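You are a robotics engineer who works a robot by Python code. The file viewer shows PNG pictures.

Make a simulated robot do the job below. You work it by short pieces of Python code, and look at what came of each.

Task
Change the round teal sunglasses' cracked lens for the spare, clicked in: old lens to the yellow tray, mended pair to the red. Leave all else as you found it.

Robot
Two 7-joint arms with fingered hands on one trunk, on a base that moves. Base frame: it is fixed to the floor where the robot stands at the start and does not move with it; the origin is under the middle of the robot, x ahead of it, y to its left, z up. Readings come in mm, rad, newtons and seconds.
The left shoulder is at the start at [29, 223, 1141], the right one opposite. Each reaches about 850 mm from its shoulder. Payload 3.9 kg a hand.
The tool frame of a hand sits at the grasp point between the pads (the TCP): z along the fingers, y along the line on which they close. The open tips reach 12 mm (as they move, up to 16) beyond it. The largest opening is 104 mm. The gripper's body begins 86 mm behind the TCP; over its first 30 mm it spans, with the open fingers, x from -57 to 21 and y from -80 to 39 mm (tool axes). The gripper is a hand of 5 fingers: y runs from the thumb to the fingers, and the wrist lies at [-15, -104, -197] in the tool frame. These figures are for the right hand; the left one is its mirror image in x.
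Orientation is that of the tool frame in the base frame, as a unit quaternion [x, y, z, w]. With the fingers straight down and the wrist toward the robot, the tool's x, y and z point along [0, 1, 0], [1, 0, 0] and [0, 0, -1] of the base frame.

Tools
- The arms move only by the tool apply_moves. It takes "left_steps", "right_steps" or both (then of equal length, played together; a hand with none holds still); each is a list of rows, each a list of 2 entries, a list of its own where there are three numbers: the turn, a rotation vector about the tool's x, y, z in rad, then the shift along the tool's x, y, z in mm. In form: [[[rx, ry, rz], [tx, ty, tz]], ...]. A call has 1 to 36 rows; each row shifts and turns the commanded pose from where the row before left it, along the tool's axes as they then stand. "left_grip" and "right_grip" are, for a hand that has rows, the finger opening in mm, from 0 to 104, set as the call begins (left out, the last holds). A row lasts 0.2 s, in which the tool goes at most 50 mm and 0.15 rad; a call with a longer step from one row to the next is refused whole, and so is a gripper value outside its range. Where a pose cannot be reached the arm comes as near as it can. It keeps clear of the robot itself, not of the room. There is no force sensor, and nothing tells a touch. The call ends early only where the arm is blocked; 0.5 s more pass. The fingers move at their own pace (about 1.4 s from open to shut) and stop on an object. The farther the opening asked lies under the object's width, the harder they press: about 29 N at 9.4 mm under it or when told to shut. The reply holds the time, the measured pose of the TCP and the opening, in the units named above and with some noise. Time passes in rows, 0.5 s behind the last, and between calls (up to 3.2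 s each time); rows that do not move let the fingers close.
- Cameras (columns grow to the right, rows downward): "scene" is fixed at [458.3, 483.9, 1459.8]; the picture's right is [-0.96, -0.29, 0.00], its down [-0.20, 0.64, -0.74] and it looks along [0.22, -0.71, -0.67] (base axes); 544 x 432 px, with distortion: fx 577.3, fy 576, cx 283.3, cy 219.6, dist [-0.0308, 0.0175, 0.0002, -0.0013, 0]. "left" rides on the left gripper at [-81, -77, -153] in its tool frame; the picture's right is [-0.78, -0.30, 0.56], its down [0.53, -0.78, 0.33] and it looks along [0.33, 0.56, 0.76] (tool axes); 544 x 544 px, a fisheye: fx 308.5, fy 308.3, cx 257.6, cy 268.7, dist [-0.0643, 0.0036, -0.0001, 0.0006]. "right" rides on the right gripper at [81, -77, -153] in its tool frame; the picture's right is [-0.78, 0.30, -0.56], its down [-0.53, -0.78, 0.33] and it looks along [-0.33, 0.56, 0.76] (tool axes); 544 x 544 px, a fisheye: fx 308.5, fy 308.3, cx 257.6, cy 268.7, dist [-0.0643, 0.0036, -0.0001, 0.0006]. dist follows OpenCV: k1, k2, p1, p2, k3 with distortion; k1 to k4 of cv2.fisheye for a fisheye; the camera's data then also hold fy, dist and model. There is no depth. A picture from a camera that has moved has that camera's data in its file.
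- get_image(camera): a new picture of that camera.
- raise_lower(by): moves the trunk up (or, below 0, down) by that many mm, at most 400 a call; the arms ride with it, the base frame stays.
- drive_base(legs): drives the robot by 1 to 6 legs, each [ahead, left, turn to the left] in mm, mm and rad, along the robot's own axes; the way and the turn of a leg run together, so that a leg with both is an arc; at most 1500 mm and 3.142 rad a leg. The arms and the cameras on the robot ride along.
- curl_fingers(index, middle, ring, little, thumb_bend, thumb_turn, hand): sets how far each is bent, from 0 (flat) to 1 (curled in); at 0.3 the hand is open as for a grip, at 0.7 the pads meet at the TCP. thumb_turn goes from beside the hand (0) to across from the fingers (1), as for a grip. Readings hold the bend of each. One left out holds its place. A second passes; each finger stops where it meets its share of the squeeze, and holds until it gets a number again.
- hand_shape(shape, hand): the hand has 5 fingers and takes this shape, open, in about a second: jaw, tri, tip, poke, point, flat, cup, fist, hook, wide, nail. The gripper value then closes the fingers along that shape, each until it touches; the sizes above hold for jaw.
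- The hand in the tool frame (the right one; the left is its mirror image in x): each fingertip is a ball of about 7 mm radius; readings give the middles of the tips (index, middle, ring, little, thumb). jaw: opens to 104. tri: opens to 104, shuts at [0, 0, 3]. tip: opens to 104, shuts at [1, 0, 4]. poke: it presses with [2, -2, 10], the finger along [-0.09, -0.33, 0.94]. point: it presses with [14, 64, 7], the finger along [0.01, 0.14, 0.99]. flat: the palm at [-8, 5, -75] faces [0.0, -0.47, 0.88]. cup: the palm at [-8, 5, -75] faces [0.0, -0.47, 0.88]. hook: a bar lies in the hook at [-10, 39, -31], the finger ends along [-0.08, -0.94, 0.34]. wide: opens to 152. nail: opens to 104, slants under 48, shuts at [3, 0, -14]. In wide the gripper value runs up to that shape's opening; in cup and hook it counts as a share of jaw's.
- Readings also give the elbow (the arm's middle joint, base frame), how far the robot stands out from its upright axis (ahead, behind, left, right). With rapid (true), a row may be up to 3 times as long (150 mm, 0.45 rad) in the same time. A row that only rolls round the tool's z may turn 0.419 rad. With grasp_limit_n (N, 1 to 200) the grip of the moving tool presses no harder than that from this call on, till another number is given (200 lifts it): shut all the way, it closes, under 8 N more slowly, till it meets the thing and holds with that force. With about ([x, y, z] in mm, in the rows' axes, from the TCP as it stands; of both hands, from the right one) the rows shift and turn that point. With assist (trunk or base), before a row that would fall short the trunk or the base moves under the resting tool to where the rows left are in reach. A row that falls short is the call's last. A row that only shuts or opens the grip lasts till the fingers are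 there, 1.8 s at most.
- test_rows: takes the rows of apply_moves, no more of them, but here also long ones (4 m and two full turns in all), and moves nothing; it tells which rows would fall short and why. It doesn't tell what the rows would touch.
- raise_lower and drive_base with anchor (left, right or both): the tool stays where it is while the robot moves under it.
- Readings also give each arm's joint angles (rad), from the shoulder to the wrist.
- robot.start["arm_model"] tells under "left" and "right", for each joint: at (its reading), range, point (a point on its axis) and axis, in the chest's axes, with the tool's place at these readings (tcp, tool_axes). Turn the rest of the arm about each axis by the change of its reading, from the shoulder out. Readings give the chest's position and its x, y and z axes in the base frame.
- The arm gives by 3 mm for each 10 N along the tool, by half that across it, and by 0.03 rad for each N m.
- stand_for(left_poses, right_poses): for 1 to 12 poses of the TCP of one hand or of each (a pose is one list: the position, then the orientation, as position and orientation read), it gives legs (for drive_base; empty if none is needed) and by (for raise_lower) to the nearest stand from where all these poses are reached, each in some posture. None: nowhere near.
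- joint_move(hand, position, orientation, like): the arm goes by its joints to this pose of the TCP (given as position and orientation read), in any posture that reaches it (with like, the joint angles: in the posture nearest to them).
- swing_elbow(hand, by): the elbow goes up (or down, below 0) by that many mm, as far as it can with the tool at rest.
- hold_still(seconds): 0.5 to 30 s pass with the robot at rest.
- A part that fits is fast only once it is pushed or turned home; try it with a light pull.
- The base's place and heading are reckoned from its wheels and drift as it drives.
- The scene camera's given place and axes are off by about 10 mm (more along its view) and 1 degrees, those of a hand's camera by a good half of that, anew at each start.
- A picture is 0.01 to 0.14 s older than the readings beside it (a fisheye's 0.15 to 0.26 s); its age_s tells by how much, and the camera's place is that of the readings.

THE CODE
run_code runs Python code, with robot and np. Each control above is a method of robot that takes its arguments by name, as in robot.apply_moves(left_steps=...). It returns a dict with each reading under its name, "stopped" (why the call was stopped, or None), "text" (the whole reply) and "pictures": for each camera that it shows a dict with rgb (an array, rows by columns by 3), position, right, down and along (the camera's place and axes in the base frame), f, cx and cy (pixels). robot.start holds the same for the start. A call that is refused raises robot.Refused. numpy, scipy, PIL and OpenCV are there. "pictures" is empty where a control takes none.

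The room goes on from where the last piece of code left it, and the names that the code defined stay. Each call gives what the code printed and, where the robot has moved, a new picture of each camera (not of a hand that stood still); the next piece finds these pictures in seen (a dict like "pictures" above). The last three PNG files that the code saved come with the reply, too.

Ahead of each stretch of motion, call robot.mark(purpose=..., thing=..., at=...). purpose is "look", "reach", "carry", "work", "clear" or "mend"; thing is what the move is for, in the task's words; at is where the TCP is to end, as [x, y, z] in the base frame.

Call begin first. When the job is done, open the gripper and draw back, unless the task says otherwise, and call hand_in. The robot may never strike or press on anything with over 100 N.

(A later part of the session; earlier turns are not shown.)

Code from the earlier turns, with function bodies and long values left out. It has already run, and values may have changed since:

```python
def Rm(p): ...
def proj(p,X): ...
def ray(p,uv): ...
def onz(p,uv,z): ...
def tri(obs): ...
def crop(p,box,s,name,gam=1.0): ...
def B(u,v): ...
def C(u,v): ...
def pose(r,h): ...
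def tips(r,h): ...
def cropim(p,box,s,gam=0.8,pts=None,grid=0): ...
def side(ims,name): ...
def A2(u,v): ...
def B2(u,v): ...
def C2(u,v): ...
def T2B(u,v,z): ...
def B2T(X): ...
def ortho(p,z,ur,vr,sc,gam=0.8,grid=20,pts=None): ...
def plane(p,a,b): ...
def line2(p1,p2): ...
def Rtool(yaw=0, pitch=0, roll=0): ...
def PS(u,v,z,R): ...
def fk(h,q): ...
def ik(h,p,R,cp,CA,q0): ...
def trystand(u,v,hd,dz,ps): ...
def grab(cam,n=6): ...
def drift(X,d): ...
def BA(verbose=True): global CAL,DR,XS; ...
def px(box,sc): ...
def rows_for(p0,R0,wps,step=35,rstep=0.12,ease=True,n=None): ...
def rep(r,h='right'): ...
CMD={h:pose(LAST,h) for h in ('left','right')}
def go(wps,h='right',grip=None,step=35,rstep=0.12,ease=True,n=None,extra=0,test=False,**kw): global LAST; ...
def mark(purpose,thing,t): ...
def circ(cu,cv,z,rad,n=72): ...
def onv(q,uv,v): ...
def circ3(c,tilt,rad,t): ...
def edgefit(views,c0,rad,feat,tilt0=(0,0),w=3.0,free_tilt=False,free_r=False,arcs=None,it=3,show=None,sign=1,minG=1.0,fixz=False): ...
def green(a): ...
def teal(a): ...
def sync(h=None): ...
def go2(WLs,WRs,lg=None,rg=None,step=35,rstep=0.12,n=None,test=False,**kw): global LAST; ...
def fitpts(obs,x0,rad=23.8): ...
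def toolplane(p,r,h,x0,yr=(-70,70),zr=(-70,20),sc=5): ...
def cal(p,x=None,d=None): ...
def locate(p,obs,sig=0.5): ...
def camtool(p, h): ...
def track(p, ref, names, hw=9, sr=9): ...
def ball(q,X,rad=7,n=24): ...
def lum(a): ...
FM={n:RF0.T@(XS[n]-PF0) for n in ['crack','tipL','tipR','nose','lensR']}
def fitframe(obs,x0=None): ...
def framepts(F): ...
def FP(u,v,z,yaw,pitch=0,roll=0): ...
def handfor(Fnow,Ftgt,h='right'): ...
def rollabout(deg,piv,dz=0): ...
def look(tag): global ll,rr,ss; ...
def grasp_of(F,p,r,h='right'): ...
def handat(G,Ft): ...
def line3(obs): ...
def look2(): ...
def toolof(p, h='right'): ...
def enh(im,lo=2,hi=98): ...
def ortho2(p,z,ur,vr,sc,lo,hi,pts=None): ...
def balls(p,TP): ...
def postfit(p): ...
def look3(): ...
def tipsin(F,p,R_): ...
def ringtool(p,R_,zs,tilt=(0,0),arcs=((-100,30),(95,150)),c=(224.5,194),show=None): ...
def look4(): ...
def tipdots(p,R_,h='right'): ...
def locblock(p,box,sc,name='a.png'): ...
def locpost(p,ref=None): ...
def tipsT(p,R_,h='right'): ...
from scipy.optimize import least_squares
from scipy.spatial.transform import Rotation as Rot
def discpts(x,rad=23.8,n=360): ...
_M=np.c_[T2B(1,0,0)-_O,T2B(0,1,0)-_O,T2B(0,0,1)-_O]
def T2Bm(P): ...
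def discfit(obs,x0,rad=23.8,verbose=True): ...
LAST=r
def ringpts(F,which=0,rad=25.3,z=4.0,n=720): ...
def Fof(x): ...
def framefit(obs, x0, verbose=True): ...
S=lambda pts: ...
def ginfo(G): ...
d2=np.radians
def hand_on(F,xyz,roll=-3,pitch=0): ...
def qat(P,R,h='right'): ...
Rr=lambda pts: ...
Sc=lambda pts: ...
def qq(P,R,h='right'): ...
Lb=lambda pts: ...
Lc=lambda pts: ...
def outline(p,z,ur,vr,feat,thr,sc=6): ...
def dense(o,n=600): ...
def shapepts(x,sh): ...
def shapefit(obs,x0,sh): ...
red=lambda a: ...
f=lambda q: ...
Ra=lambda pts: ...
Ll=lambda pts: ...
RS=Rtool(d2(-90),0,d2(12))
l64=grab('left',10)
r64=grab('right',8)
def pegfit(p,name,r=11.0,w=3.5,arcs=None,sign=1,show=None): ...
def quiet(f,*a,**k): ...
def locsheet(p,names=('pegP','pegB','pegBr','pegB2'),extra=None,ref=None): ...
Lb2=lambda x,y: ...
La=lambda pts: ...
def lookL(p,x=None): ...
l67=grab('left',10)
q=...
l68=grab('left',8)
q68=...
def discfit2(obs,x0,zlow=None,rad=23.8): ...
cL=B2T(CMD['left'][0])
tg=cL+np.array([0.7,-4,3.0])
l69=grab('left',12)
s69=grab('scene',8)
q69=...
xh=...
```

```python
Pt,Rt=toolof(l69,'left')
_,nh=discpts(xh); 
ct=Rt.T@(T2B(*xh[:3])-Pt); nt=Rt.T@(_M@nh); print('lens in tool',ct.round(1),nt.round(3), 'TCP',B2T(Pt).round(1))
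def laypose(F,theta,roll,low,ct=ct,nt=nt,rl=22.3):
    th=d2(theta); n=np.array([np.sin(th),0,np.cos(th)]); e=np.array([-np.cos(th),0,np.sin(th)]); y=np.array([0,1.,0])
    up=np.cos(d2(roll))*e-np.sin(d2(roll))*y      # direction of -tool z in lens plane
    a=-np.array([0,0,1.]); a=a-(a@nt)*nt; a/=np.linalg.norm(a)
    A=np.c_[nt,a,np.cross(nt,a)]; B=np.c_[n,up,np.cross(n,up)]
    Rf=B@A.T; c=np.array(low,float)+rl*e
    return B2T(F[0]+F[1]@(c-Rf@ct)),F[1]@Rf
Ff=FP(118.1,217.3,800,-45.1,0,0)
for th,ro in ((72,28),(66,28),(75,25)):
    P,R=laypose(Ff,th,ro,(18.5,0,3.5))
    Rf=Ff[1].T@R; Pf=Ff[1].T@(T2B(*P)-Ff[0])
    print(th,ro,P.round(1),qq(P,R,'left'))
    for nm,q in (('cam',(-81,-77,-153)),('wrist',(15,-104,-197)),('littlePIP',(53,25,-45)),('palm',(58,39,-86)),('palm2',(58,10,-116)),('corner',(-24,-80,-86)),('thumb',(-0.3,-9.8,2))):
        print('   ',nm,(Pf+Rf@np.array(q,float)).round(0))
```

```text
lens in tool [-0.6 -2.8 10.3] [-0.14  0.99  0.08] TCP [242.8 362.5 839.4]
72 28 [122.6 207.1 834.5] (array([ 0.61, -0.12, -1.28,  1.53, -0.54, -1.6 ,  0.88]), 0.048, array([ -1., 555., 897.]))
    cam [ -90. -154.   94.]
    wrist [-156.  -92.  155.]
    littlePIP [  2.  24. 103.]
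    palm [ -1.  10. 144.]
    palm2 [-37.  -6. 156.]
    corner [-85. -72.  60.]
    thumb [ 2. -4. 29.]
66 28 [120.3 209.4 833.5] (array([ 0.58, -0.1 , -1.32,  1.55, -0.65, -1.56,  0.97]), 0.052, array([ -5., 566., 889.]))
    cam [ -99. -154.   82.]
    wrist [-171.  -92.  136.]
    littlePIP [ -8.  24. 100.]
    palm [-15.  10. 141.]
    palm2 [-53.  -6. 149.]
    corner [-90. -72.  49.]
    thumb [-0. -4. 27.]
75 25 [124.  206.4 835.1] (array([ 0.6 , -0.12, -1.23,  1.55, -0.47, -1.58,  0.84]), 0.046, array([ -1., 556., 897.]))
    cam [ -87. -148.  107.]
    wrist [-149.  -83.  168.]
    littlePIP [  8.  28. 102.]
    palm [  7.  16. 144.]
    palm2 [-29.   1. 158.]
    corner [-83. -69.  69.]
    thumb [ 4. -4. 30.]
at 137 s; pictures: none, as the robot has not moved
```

```python
Pl,Rl=laypose(Ff,68,30,(18.5,0,3.5))
def FT(x,y,z,F=Ff): return B2T(F[0]+F[1]@np.array([x,y,z],float))
from scipy.spatial.transform import Slerp
def mixR(A,B,t): return Slerp([0,1],Rot.from_matrix([A,B]))([t]).as_matrix()[0]
cL=B2T(CMD['left'][0])
pre=Pl+np.array([0,0,17.0])+ (FT(-4,0,0)-FT(0,0,0))
wps=[(cL+[0,0,28],RS),((205,345,876),mixR(RS,Rl,0.25)),(FT(-55,52,72),mixR(RS,Rl,0.8)),(FT(-48,2,64),Rl),(pre,Rl)]
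go(wps,h='left',test=True,n=16)
mark('carry','spare lens',Pl)
r=go(wps,h='left',n=16)
l70=grab('left',10); r70=grab('right',10); s70=grab('scene',8)
side([cropim(l70,(170,220,370,420),4.5,gam=0.6,grid=10),cropim(r70,(20,400,200,544),5,gam=0.6,grid=10)],'a.png')
```

```text
[[242. 364. 838.]
 [242. 364. 857.]
 [242. 364. 867.]
 [235. 360. 872.]
 [220. 353. 875.]
 [204. 345. 876.]
 [190. 337. 876.]
 [174. 330. 875.]
 [157. 322. 875.]
 [141. 313. 874.]
 [126. 302. 873.]
 [112. 288. 871.]
 [ 97. 270. 868.]
 [ 86. 254. 864.]
 [ 89. 240. 860.]
 [102. 224. 855.]
 [118. 211. 851.]]
every row is in reach
left fingertips at the last pose, as now bent (base frame): [[768.0, 64.0, 850.0], [727.0, 56.0, 900.0], [722.0, 70.0, 909.0], [719.0, 79.0, 918.0], [755.0, 70.0, 846.0]]
stopped None | t 141.6 left T [117.45 211.32 852.3 ] yaw -39.9 z [0.637, 0.067, -0.768] open 0.0 elbow [  4. 556. 899.] q [0.77, -0.119, -1.34, 1.587, -0.586, -1.663, 0.904]
  tips [[-2.3, 4.2, 4.1], [9.5, -3.0, -58.9], [25.6, -4.3, -66.0], [37.3, -7.1, -71.2], [0.1, -9.8, 3.2]] bend [0.7, 1.0, 1.0, 1.0, 0.68, 1.0]
  err [-0.57  0.1   1.55] rot [ 0.12 -0.05 -0.23]
at 142 s; pictures: scene, left, a.png
```

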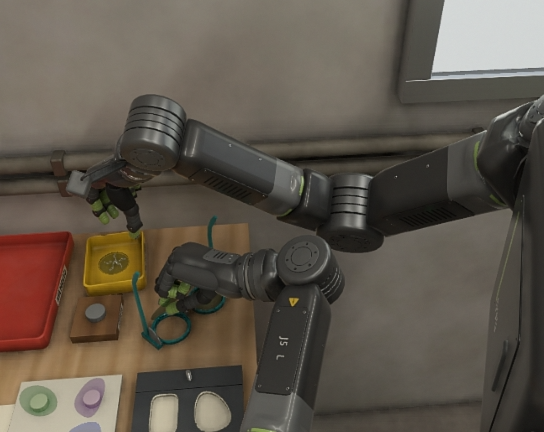

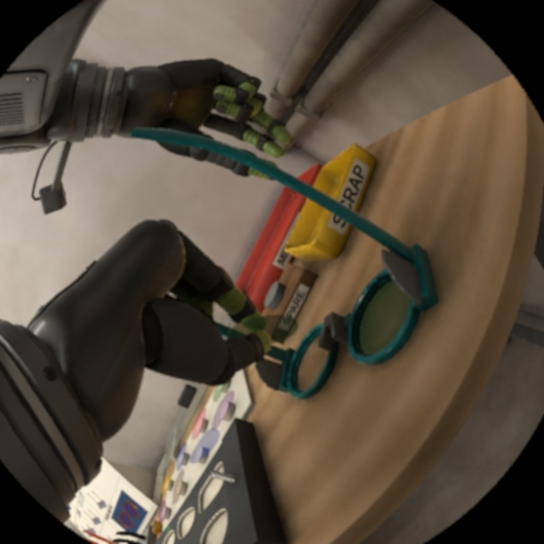

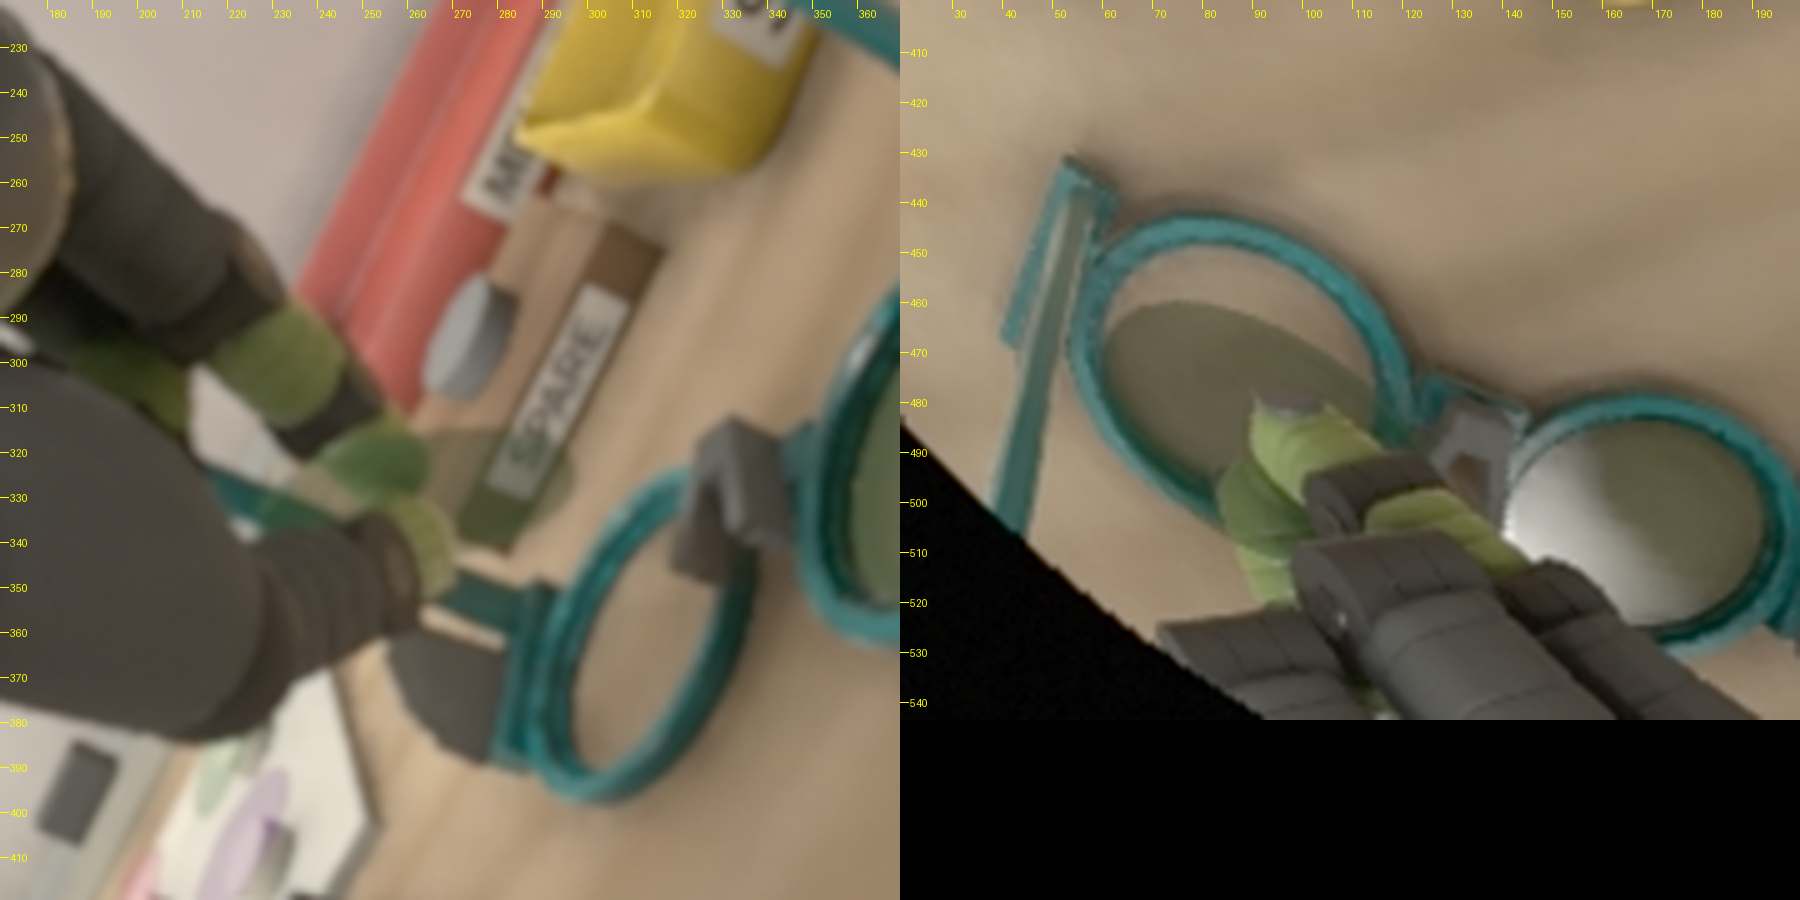

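```python
def ringres(c,F,n,q):
    if n in ('L','R'):
        uv=proj(c,ringpts(F,0 if n=='L' else 1))
        d=np.linalg.norm(uv[None]-q[:,None],axis=2); i=d.argmin(1)
        t=uv[(i+1)%720]-uv[i-1]; t/=np.linalg.norm(t,axis=1)[:,None]+1e-9
        e=q-uv[i]; return e[:,0]*t[:,1]-e[:,1]*t[:,0]
    X=F[0]+F[1]@np.array(FM[n],float) if n in FM else np.array(XS[n[3:]],float)
    return (np.atleast_2d(proj(c,X[None]))-q).ravel()
def locframe(p,F,ob,sig=0.5):
    def f(x):
        p['fix']=x; c=cal(p)
        return np.concatenate([ringres(c,F,n,np.atleast_2d(np.asarray(q,float)))/sig for n,q in ob]+[x[:3]/0.008,x[3:]/2.5])
    s=least_squares(f,np.zeros(6),x_scale=[.005]*3+[1]*3,loss='soft_l1'); p['fix']=s.x
    print('fix',np.degrees(s.x[:3]).round(2),s.x[3:].round(1),'rms',(np.sqrt(np.mean(s.fun[:-6]**2))*sig).round(2))
Rr=lambda pts:np.array([((x-900)/5+20-.5,y/5+400-.5) for x,y in pts])
Ll=lambda pts:np.array([(x/4.5+170-.5,y/4.5+220-.5) for x,y in pts])
side([cropim(r64,(30,420,230,544),6,gam=0.6,grid=10,pts=np.r_[proj(cal(r64),ringpts(Ff,0,n=36)),proj(cal(r64),ringpts(Ff,1,n=36))])],'a.png')
side([cropim(l70,(215,255,435,410),6,gam=0.55,grid=10,pts=np.r_[proj(cal(l70),ringpts(Ff,0,n=36)),proj(cal(l70),ringpts(Ff,1,n=36))])],'b.png')
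side([cropim(s70,(125,270,235,355),10,gam=0.6,grid=10,pts=np.r_[proj(cal(s70),ringpts(Ff,0,n=36)),proj(cal(s70),ringpts(Ff,1,n=36))])],'c.png')
```

```text
at 142 s; pictures: a.png, b.png, c.png
```

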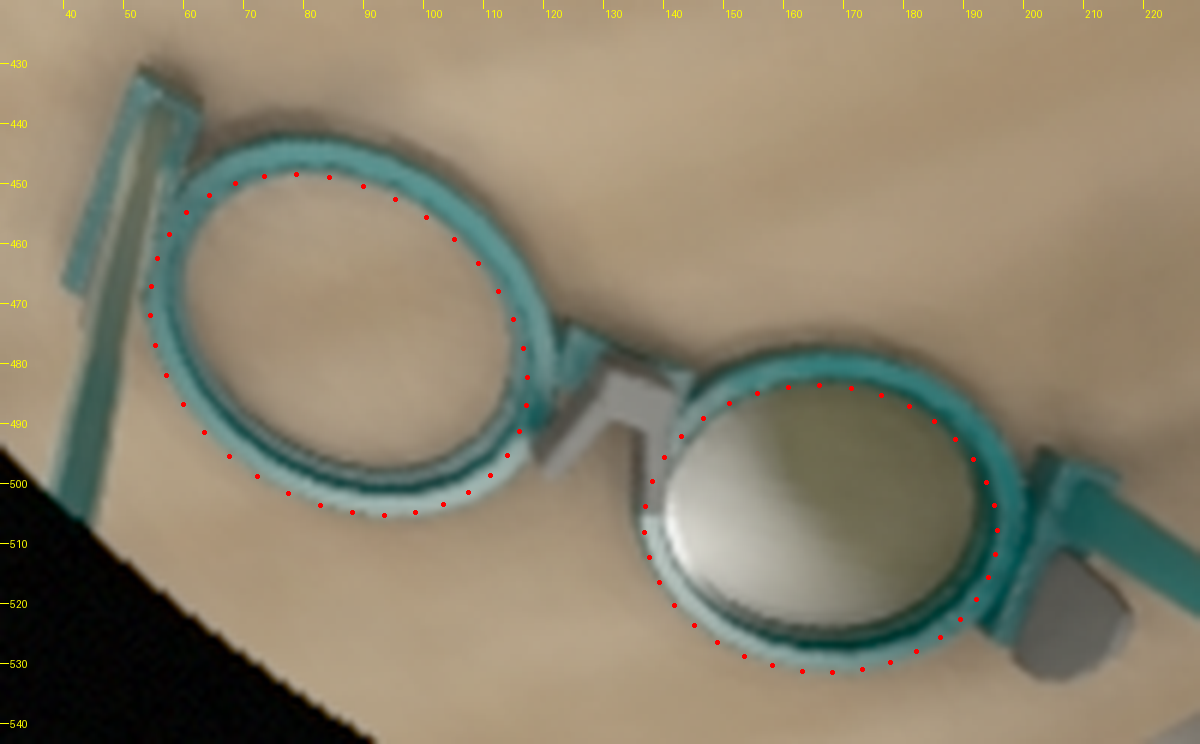

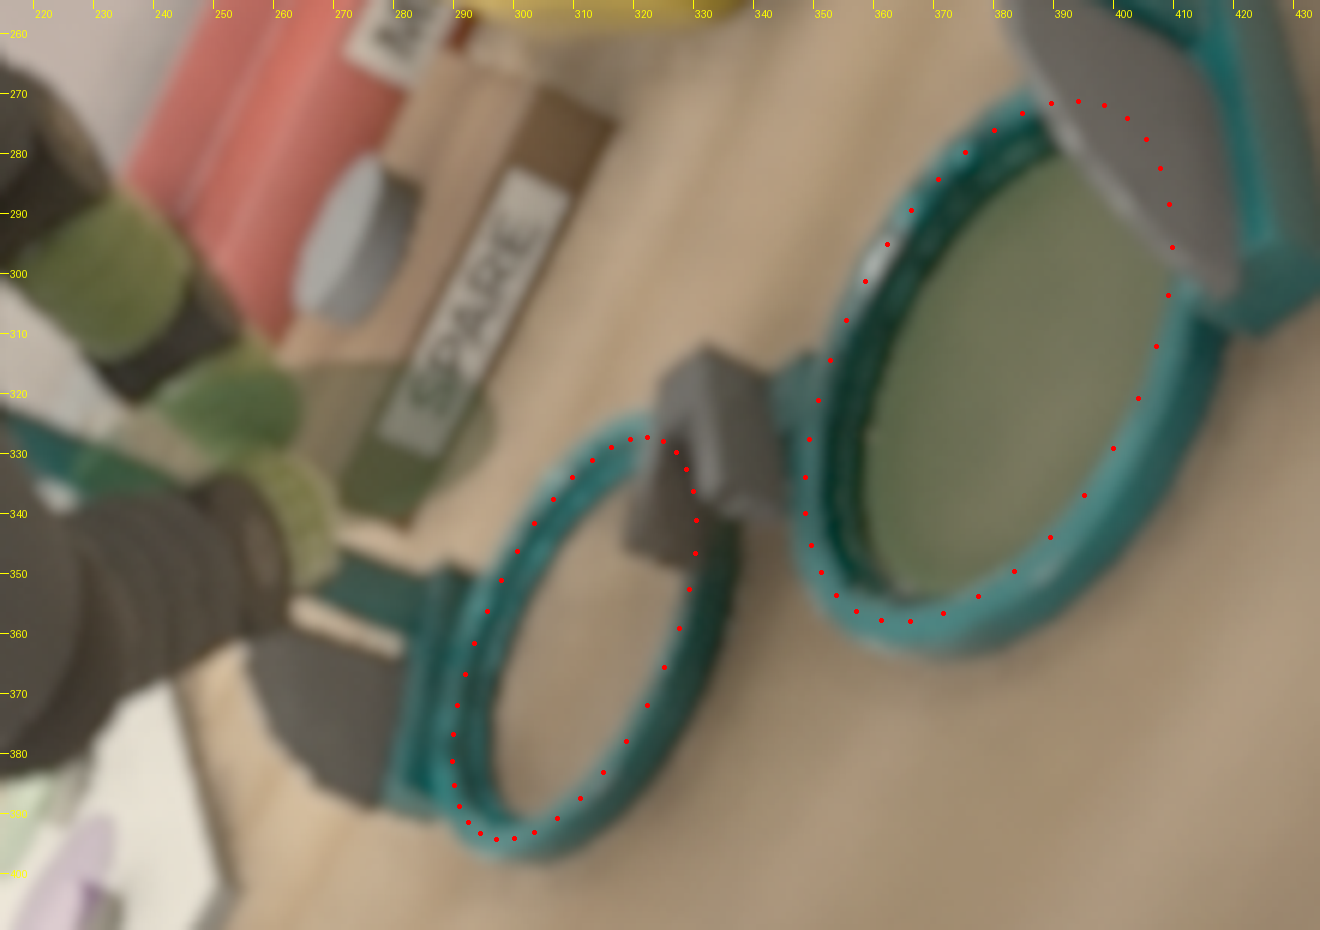

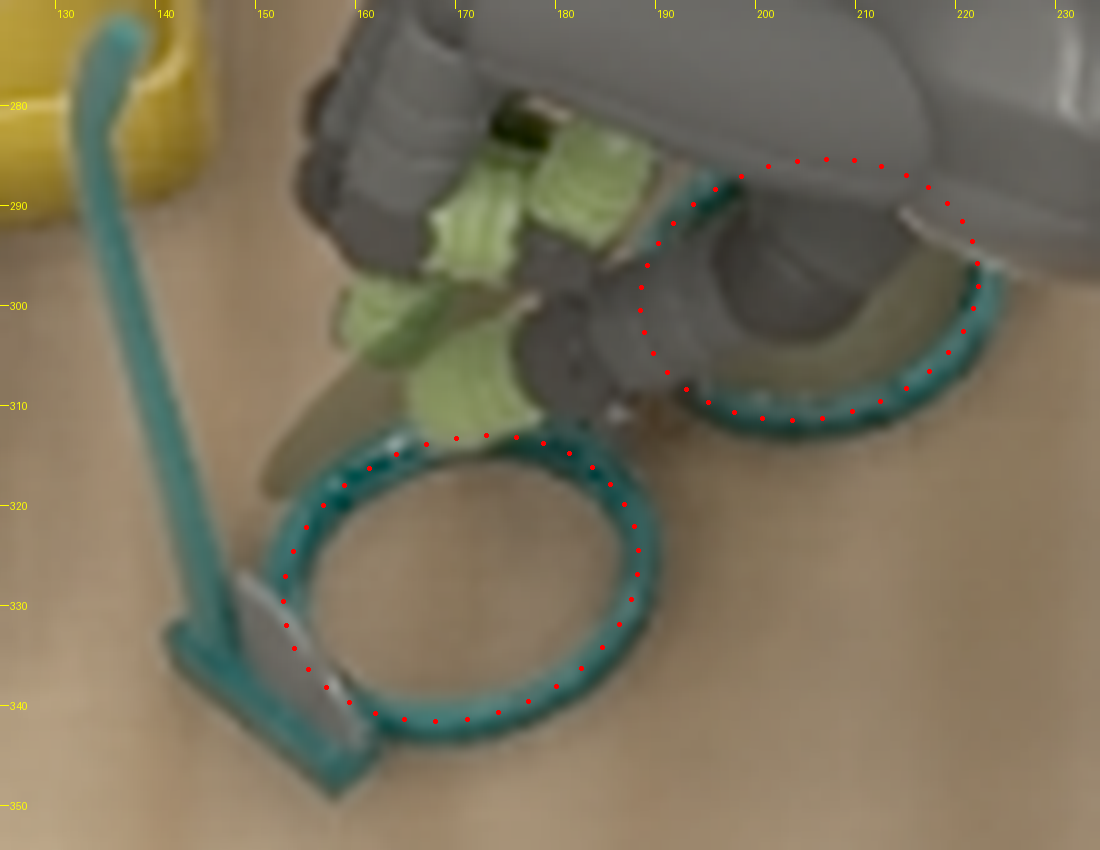

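```python
Ra=lambda pts:np.array([(x/6+30-.5,y/6+420-.5) for x,y in pts])
Lb=lambda pts:np.array([(x/6+215-.5,y/6+255-.5) for x,y in pts])
Sc=lambda pts:np.array([(x/10+125-.5,y/10+270-.5) for x,y in pts])
obR=[('L',Ra([(163,290),(190,195),(250,158),(320,150),(420,182),(500,260),(538,360),(505,455),(390,492),(270,460),(195,385)])),
     ('R',Ra([(655,510),(690,420),(760,375),(840,365),(940,400),(1000,490),(970,600),(840,650),(720,615)]))]
obL=[('L',Lb([(470,745),(490,620),(550,500),(625,440),(715,580),(690,690),(620,790),(540,840),(490,825)])),
     ('R',Lb([(830,480),(865,320),(930,200),(1020,125),(1195,340),(1140,490),(1040,600),(930,632),(850,590)])),('XS:ped',Lb([(341,238)]))]
obS=[('L',Sc([(288,580),(330,495),(420,447),(560,447),(620,490),(640,560),(590,655),(520,705),(430,725)])),('R',Sc([(720,190),(985,285),(940,365),(810,418),(720,405)]))]
locframe(r70,Ff,obR); locframe(l70,Ff,obL); locframe(s70,Ff,obS)
qR=Rr([(1103,360),(1125,320),(1175,300),(1240,310),(1310,345),(1375,392),(1115,410),(1150,455)])
qS=Sc([(262,480),(290,425),(340,365),(410,310),(470,285),(520,292),(275,500),(405,390),(470,335)])
qL=Lb([(310,362),(380,359),(460,372),(495,410),(480,455),(430,490),(350,520),(150,405),(85,450),(65,490)])
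def inframe(x,F=Ff,rl=22.3):
    _,n=discpts(x); c=F[1].T@(T2B(*x[:3])-F[0]); n=F[1].T@(_M@n); n=n*np.sign(n[2] if abs(n[2])>0.05 else n[0])
    e=np.array([0,0,1.])-n[2]*n; e/=np.linalg.norm(e)+1e-9
    print('  frame: c',c.round(1),'tilt',np.degrees(np.arccos(n[2])).round(1),'dir',np.degrees(np.arctan2(n[1],n[0])).round(1),'low',(c-rl*e).round(1),'high',(c+rl*e).round(1)); return c,n
Pt,Rt=toolof(l70,'left'); c0_=B2T(Pt+Rt@ct); n0=_M.T@(Rt@nt); ax=np.cross([0,0,1],n0); rv=ax/np.linalg.norm(ax)*np.arccos(n0[2])
x0=np.r_[c0_,rv[:2]]; inframe(x0)
xl=discfit([(r70,qR),(s70,qS),(l70,qL)],x0); inframe(xl)
xl2=discfit([(r70,qR),(l70,qL)],x0); inframe(xl2)
print(np.array([Ff[1].T@(T2B(*t)-Ff[0]) for t in tipsT(l70,LAST,'left')]).round(1))
```

```text
fix [0.08 0.33 0.1 ] [-1.6  1.7 -0.7] rms 0.37
fix [ 1.21 -0.82 -1.03] [-3.3 -4.4  4.3] rms 1.01
fix [-0.02  0.06  0.15] [0.1 0.1 0.4] rms 0.24
  frame: c [ 5.2 -1.4 41.4] tilt 68.0 dir -0.2 low [13.6 -1.4 20.8] high [-3.1 -1.4 62.1]
c [122.3 212.  844.7] n [ 0.66 -0.64  0.39] tilt 66.9 low [129.  205.5 822.8] high [115.6 218.5 866.6] rms 0.65
  frame: c [ 6.7 -0.7 44.7] tilt 66.9 dir 1.3 low [15.5 -0.5 24.2] high [-2.  -0.9 65.2]
c [122.5 212.  844.7] n [ 0.67 -0.64  0.38] tilt 67.4 low [129.  205.6 822.8] high [116.  218.4 866.7] rms 0.39
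  frame: c [ 6.9 -0.7 44.7] tilt 67.4 dir 1.4 low [15.5 -0.4 24.1] high [-1.7 -0.9 65.3]
[[ 11.7  -2.5  49.5]
 [-21.8 -24.7 100. ]
 [ -1.7  -2.1  44.6]]
at 142 s; pictures: none, as the robot has not moved
```

```python
c=cal(l70)
for n,q in obL: print(n,ringres(c,Ff,n,np.atleast_2d(q)).round(1))
l70.pop('fix'); c=cal(l70)
for n,q in obL: print(n,ringres(c,Ff,n,np.atleast_2d(q)).round(1))
xl3=discfit([(r70,qR),(s70,qS)],x0); inframe(xl3)
locframe(l70,Ff,obL[:2]); 
xl=discfit([(r70,qR),(s70,qS),(l70,qL)],x0); inframe(xl)
Pt,Rt=toolof(l70,'left'); print(Ff[1].T@(Pt+Rt@ct-Ff[0]))
print(proj(cal(l70),np.array(XS['ped'])[None]),obL[2])
```

```text
L [ 0.2 -1.  -1.6 -0.6 -0.3 -1.4 -0.2  0.7  0.4]
R [ 0.2 -0.3 -1.1  0.   0.2 -1.1 -1.3 -0.  -0.6]
XS:ped [-0.1 -3. ]
L [ 2.9  1.  -0.4 -0.2 -3.9 -5.3 -3.9 -1.6  2. ]
R [ 4.1  2.7  1.3  1.5 -5.8 -7.2 -6.4 -2.3  2.2]
XS:ped [ 0.3 -1.1]
c [122.  212.4 844.6] n [ 0.63 -0.66  0.41] tilt 65.6 low [128.9 205.3 822.9] high [115.2 219.5 866.3] rms 0.63
  frame: c [ 6.3 -0.7 44.6] tilt 65.6 dir -1.1 low [15.5 -0.8 24.3] high [-3.  -0.5 64.9]
fix [ 1.72 -0.57 -1.05] [-2.3 -5.6  5.3] rms 0.69
c [122.3 212.2 844.4] n [ 0.66 -0.64  0.39] tilt 67.0 low [129.  205.7 822.5] high [115.7 218.6 866.3] rms 0.61
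  frame: c [ 6.6 -0.6 44.4] tilt 67.0 dir 1.3 low [15.3 -0.4 23.9] high [-2.1 -0.8 64.9]
[ 5.23 -1.4  41.44]
[[271.64 289.72]] ('XS:ped', array([[271.33, 294.17]]))
at 142 s; pictures: none, as the robot has not moved
```

```python
cL=B2T(CMD['left'][0]); dl=FT(3.7,0.4,-20.8)-FT(0,0,0); tg=cL+dl; print(tg)
mark('carry','spare lens',tg)
r=go([(cL+FT(2.5,0.4,-12)-FT(0,0,0),Rl),(tg,Rl)],h='left',n=5)
def views3():
    l=grab('left',8); rr=grab('right',8); s=grab('scene',8); rr['fix']=r70['fix']; s['fix']=s70['fix']; return l,rr,s
def show3(l,rr,s,ring=True):
    pr=lambda p:proj(cal(p),ringpts(Ff,0,n=12)) if ring else None
    side([cropim(rr,(35,425,155,535),7,gam=0.6,grid=10,pts=pr(rr)),cropim(s,(135,285,210,355),11,gam=0.6,grid=10,pts=pr(s))],'a.png')
    side([cropim(l,(205,270,365,410),6,gam=0.55,grid=10)],'b.png')
l71,r71,s71=views3(); show3(l71,r71,s71)
```

```text
[120.91 208.88 829.95]
stopped None | t 143.1 left T [120.66 209.18 831.9 ] yaw -39.8 z [0.637, 0.072, -0.767] open 0.0 elbow [ 30. 552. 923.] q [0.878, -0.096, -1.482, 1.536, -0.459, -1.689, 1.063]
  tips [[-2.3, 4.2, 4.1], [9.5, -3.0, -58.9], [25.6, -4.3, -66.0], [37.3, -7.1, -71.2], [0.5, -9.2, 2.9]] bend [0.7, 1.0, 1.0, 1.0, 0.68, 1.0]
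  err [-0.25  0.3   1.95] rot [ 0.31 -0.03  0.  ]
at 143 s; pictures: scene, left, a.png, b.png
```

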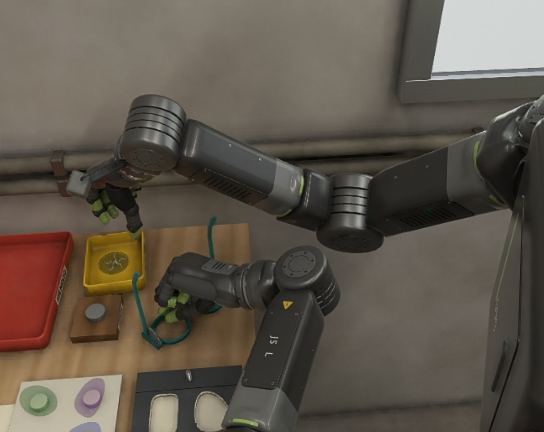

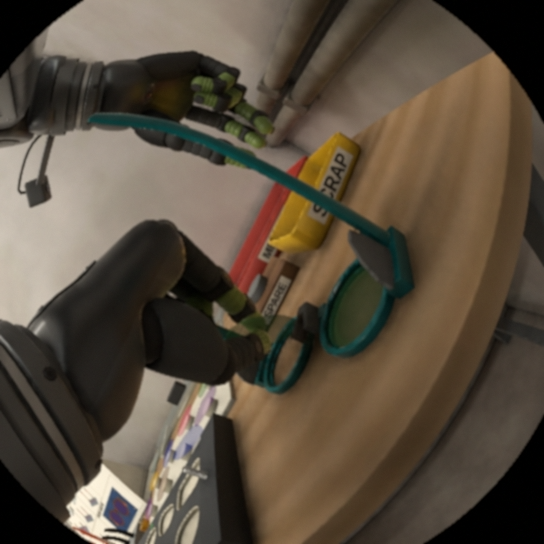

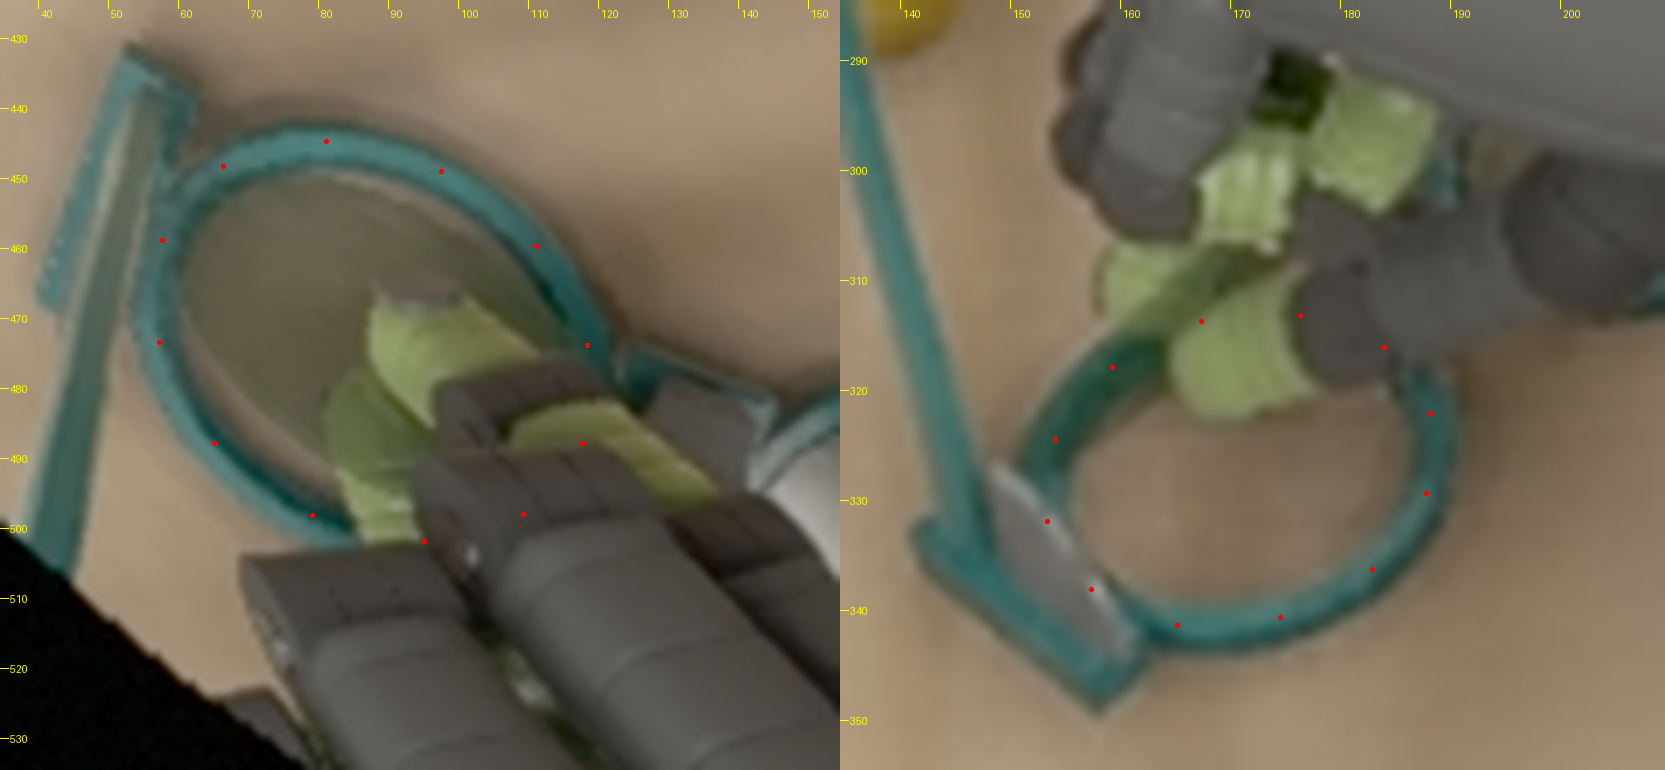

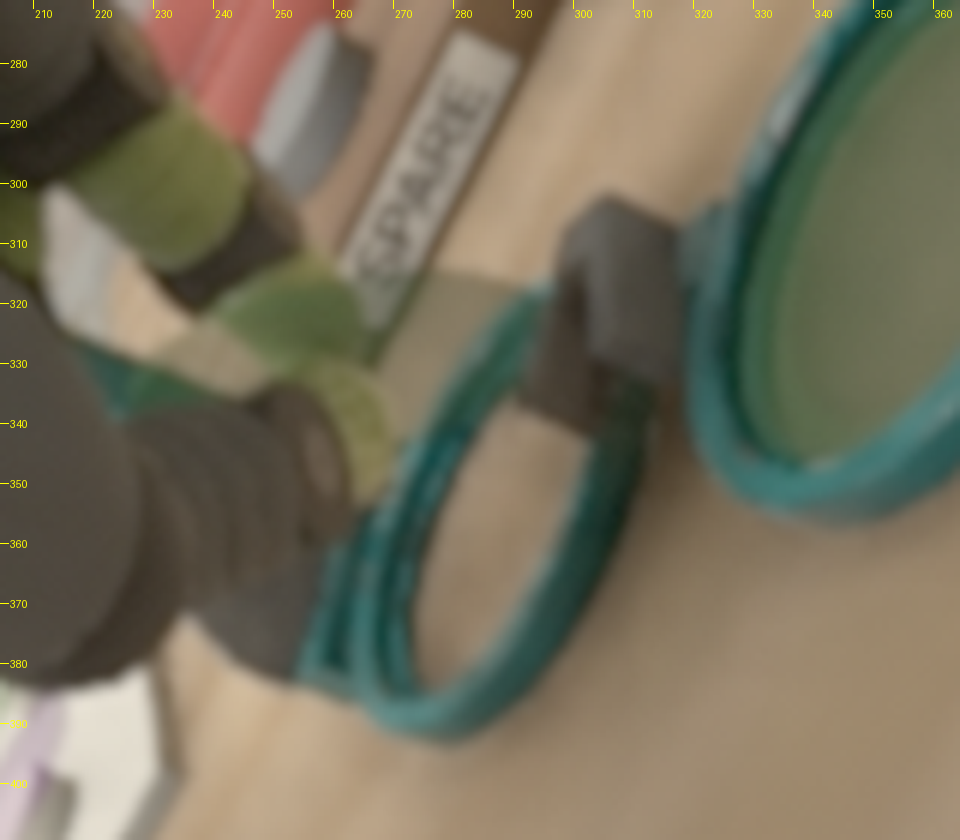

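```python
Ra=lambda pts:np.array([(x/7+35-.5,y/7+425-.5) for x,y in pts])
Sc=lambda pts:np.array([((x-840)/11+135-.5,y/11+285-.5) for x,y in pts])
qR=Ra([(178,290),(190,230),(240,188),(310,177),(390,195),(470,245),(540,305),(220,370),(290,435)])
qS=Sc([(1125,322),(1185,265),(1235,243),(1280,255),(1225,298),(1170,350),(1115,412),(1070,460)])
x0=xl.copy(); x0[:3]+=dl
x1=discfit([(r71,qR),(s71,qS)],x0); inframe(x1); inframe(x0)
P,_=discpts(x0,23.8,24)
side([cropim(r71,(35,425,155,535),7,gam=0.6,grid=10,pts=proj(cal(r71),T2Bm(P))),cropim(s71,(135,285,210,355),11,gam=0.6,grid=10,pts=proj(cal(s71),T2Bm(P)))],'a.png')
```

```text
c [124.8 211.6 826.2] n [ 0.66 -0.61  0.44] tilt 64.2 low [132.4 204.6 804.7] high [117.2 218.7 847.6] rms 0.68
  frame: c [ 8.7  0.8 26.2] tilt 64.2 dir 2.2 low [18.5  1.1  6.1] high [-1.   0.4 46.2]
  frame: c [10.3 -0.2 23.6] tilt 67.0 dir 1.3 low [19.  -0.   3.1] high [ 1.6 -0.4 44.1]
at 143 s; pictures: a.png
```

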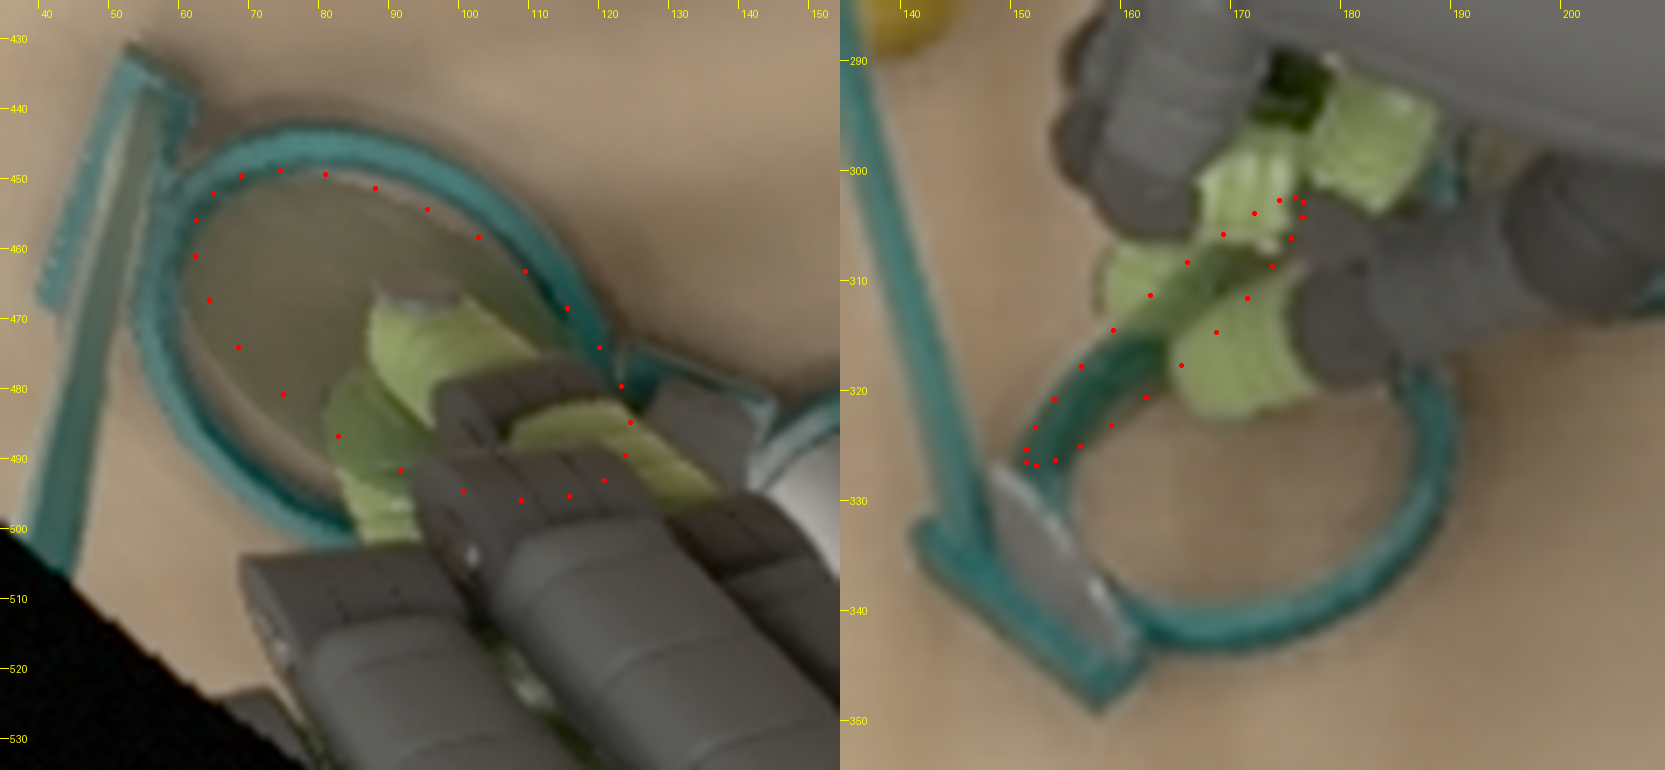

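```python
cL=B2T(CMD['left'][0])
offs=[(0.5,-0.3,-1.2),(0.5,-0.3,-1.0),(-0.5,0,1.5),(-2.5,0.5,4.5),(-5,1,6.5),(-8.5,1.5,8),(-13,2,8.5),(-17,2,8),(-21,2,7),(-26,2,6.5),(-34,2,8)]
rows=[]; Pc=CMD['left'][0].copy()
for o_ in offs:
    Pn=CMD['left'][0]+Ff[1]@np.array(o_,float); rows.append([[0,0,0],(Rl.T@(Pn-Pc)).tolist()]); Pc=Pn
mark('work','spare lens',B2T(Pc))
r=robot.apply_moves(left_steps=rows,left_grip=11); LAST=r; CMD['left']=(Pc,Rl); rep(r,'left')
l72,r72,s72=views3(); show3(l72,r72,s72,ring=False)
```

```text
stopped None | t 145.7 left T [ 98.03 236.07 839.5 ] yaw -39.8 z [0.638, 0.07, -0.767] open 12.7 elbow [ 29. 566. 910.] q [0.845, -0.051, -1.499, 1.681, -0.494, -1.782, 1.031]
  tips [[-1.3, 13.2, 4.6], [9.9, -2.6, -47.2], [25.6, -6.5, -56.1], [35.6, -7.9, -61.5], [-0.2, -14.1, 2.5]] bend [0.65, 0.93, 0.95, 0.96, 0.64, 1.0]
at 146 s; pictures: scene, left, a.png, b.png
```

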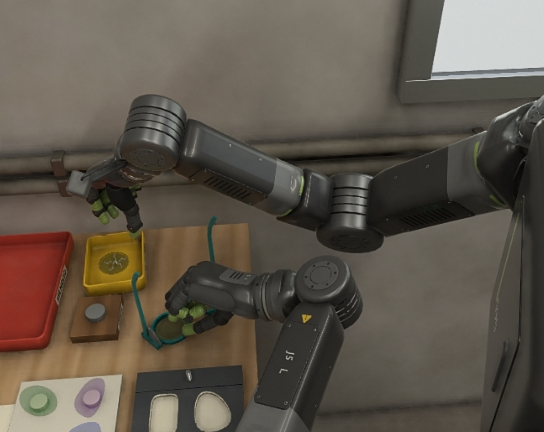

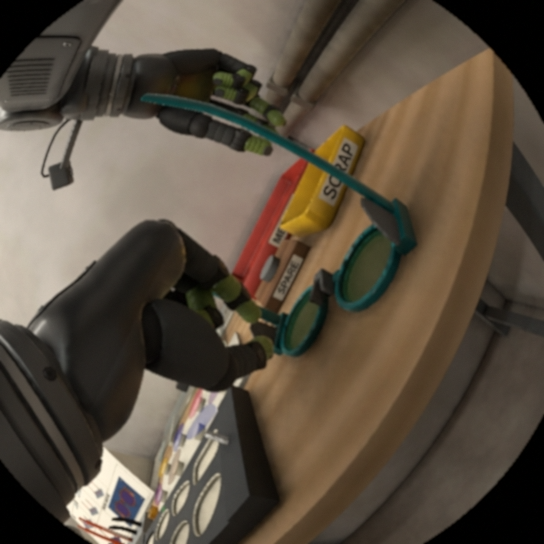

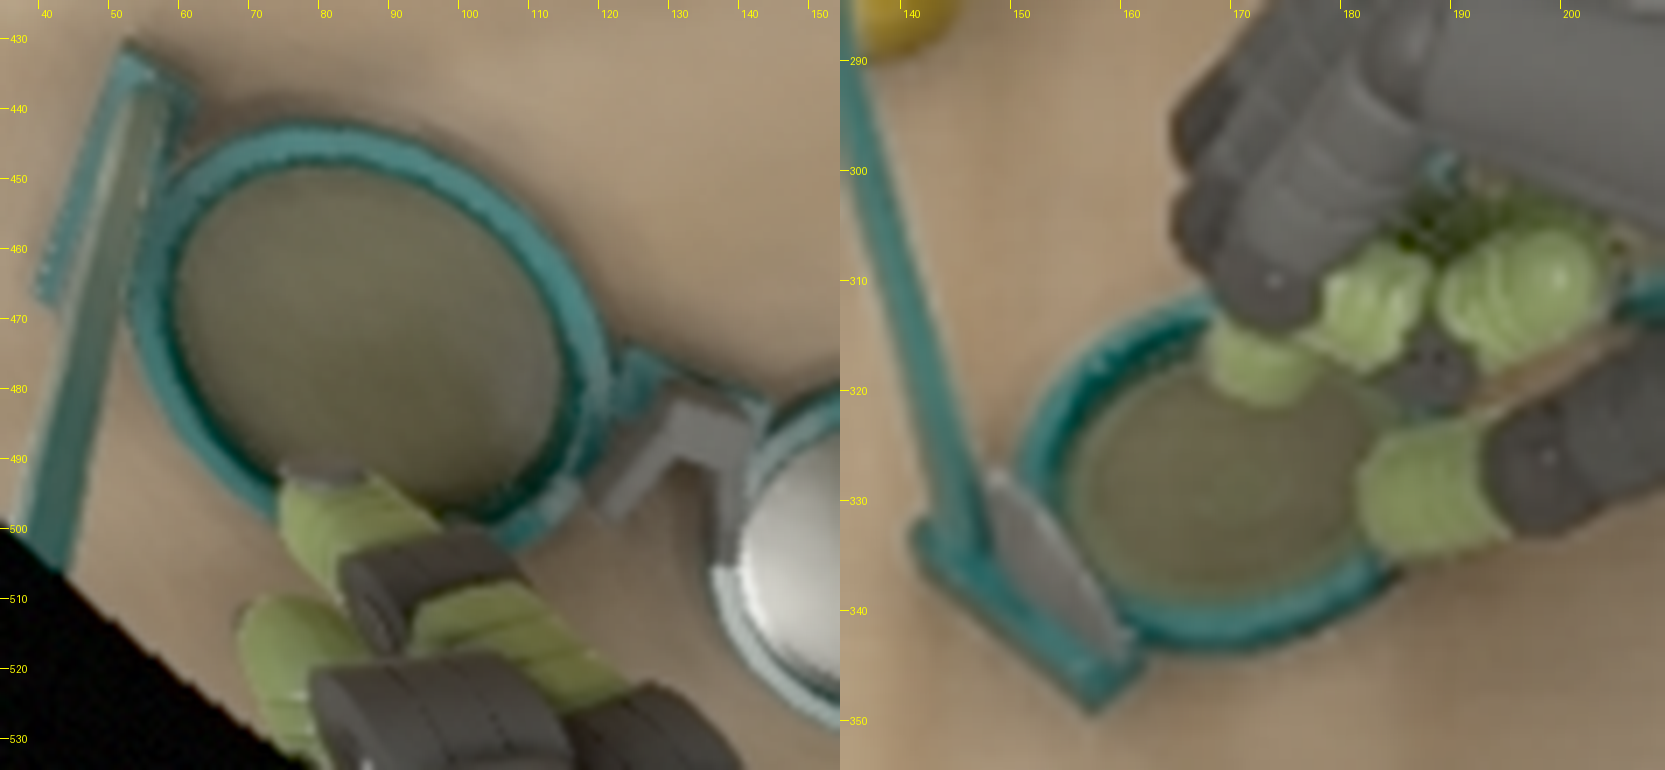

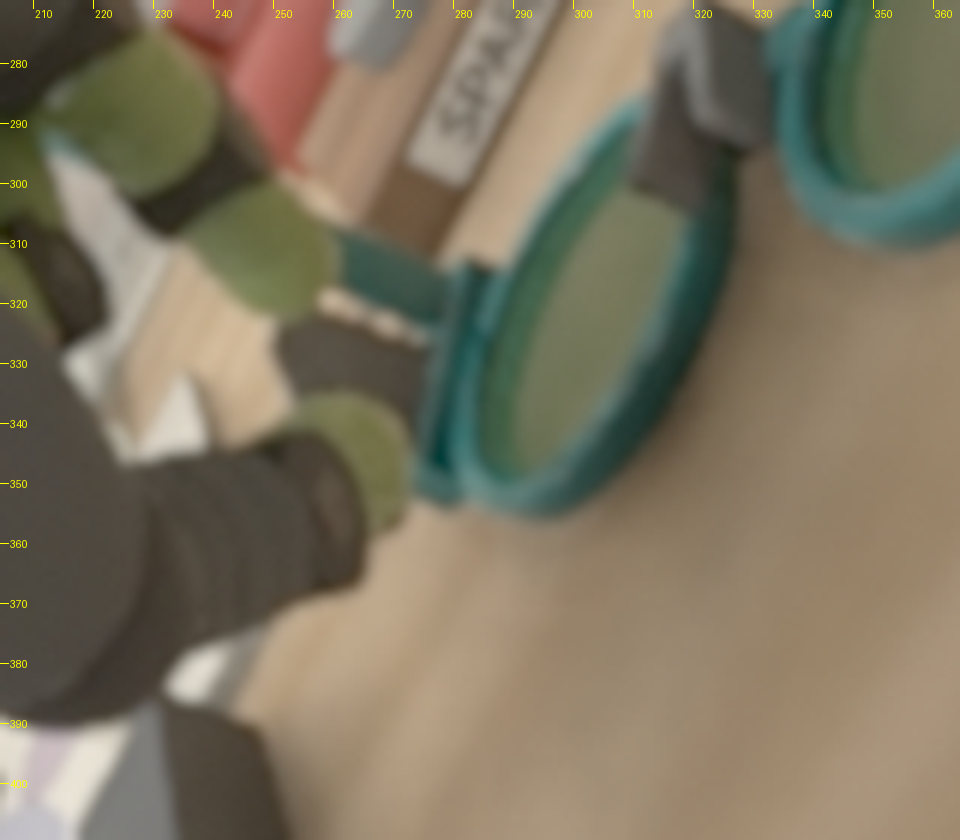

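```python
l72=grab('left',24)
side([cropim(l72,(270,215,410,365),8,gam=0.55,grid=10)],'a.png')
s72=grab('scene',20); r72=grab('right',16); r72['fix']=r70['fix']
side([cropim(r72,(35,425,215,544),8,gam=0.6,grid=10)],'b.png')
```

```text
at 146 s; pictures: a.png, b.png
```

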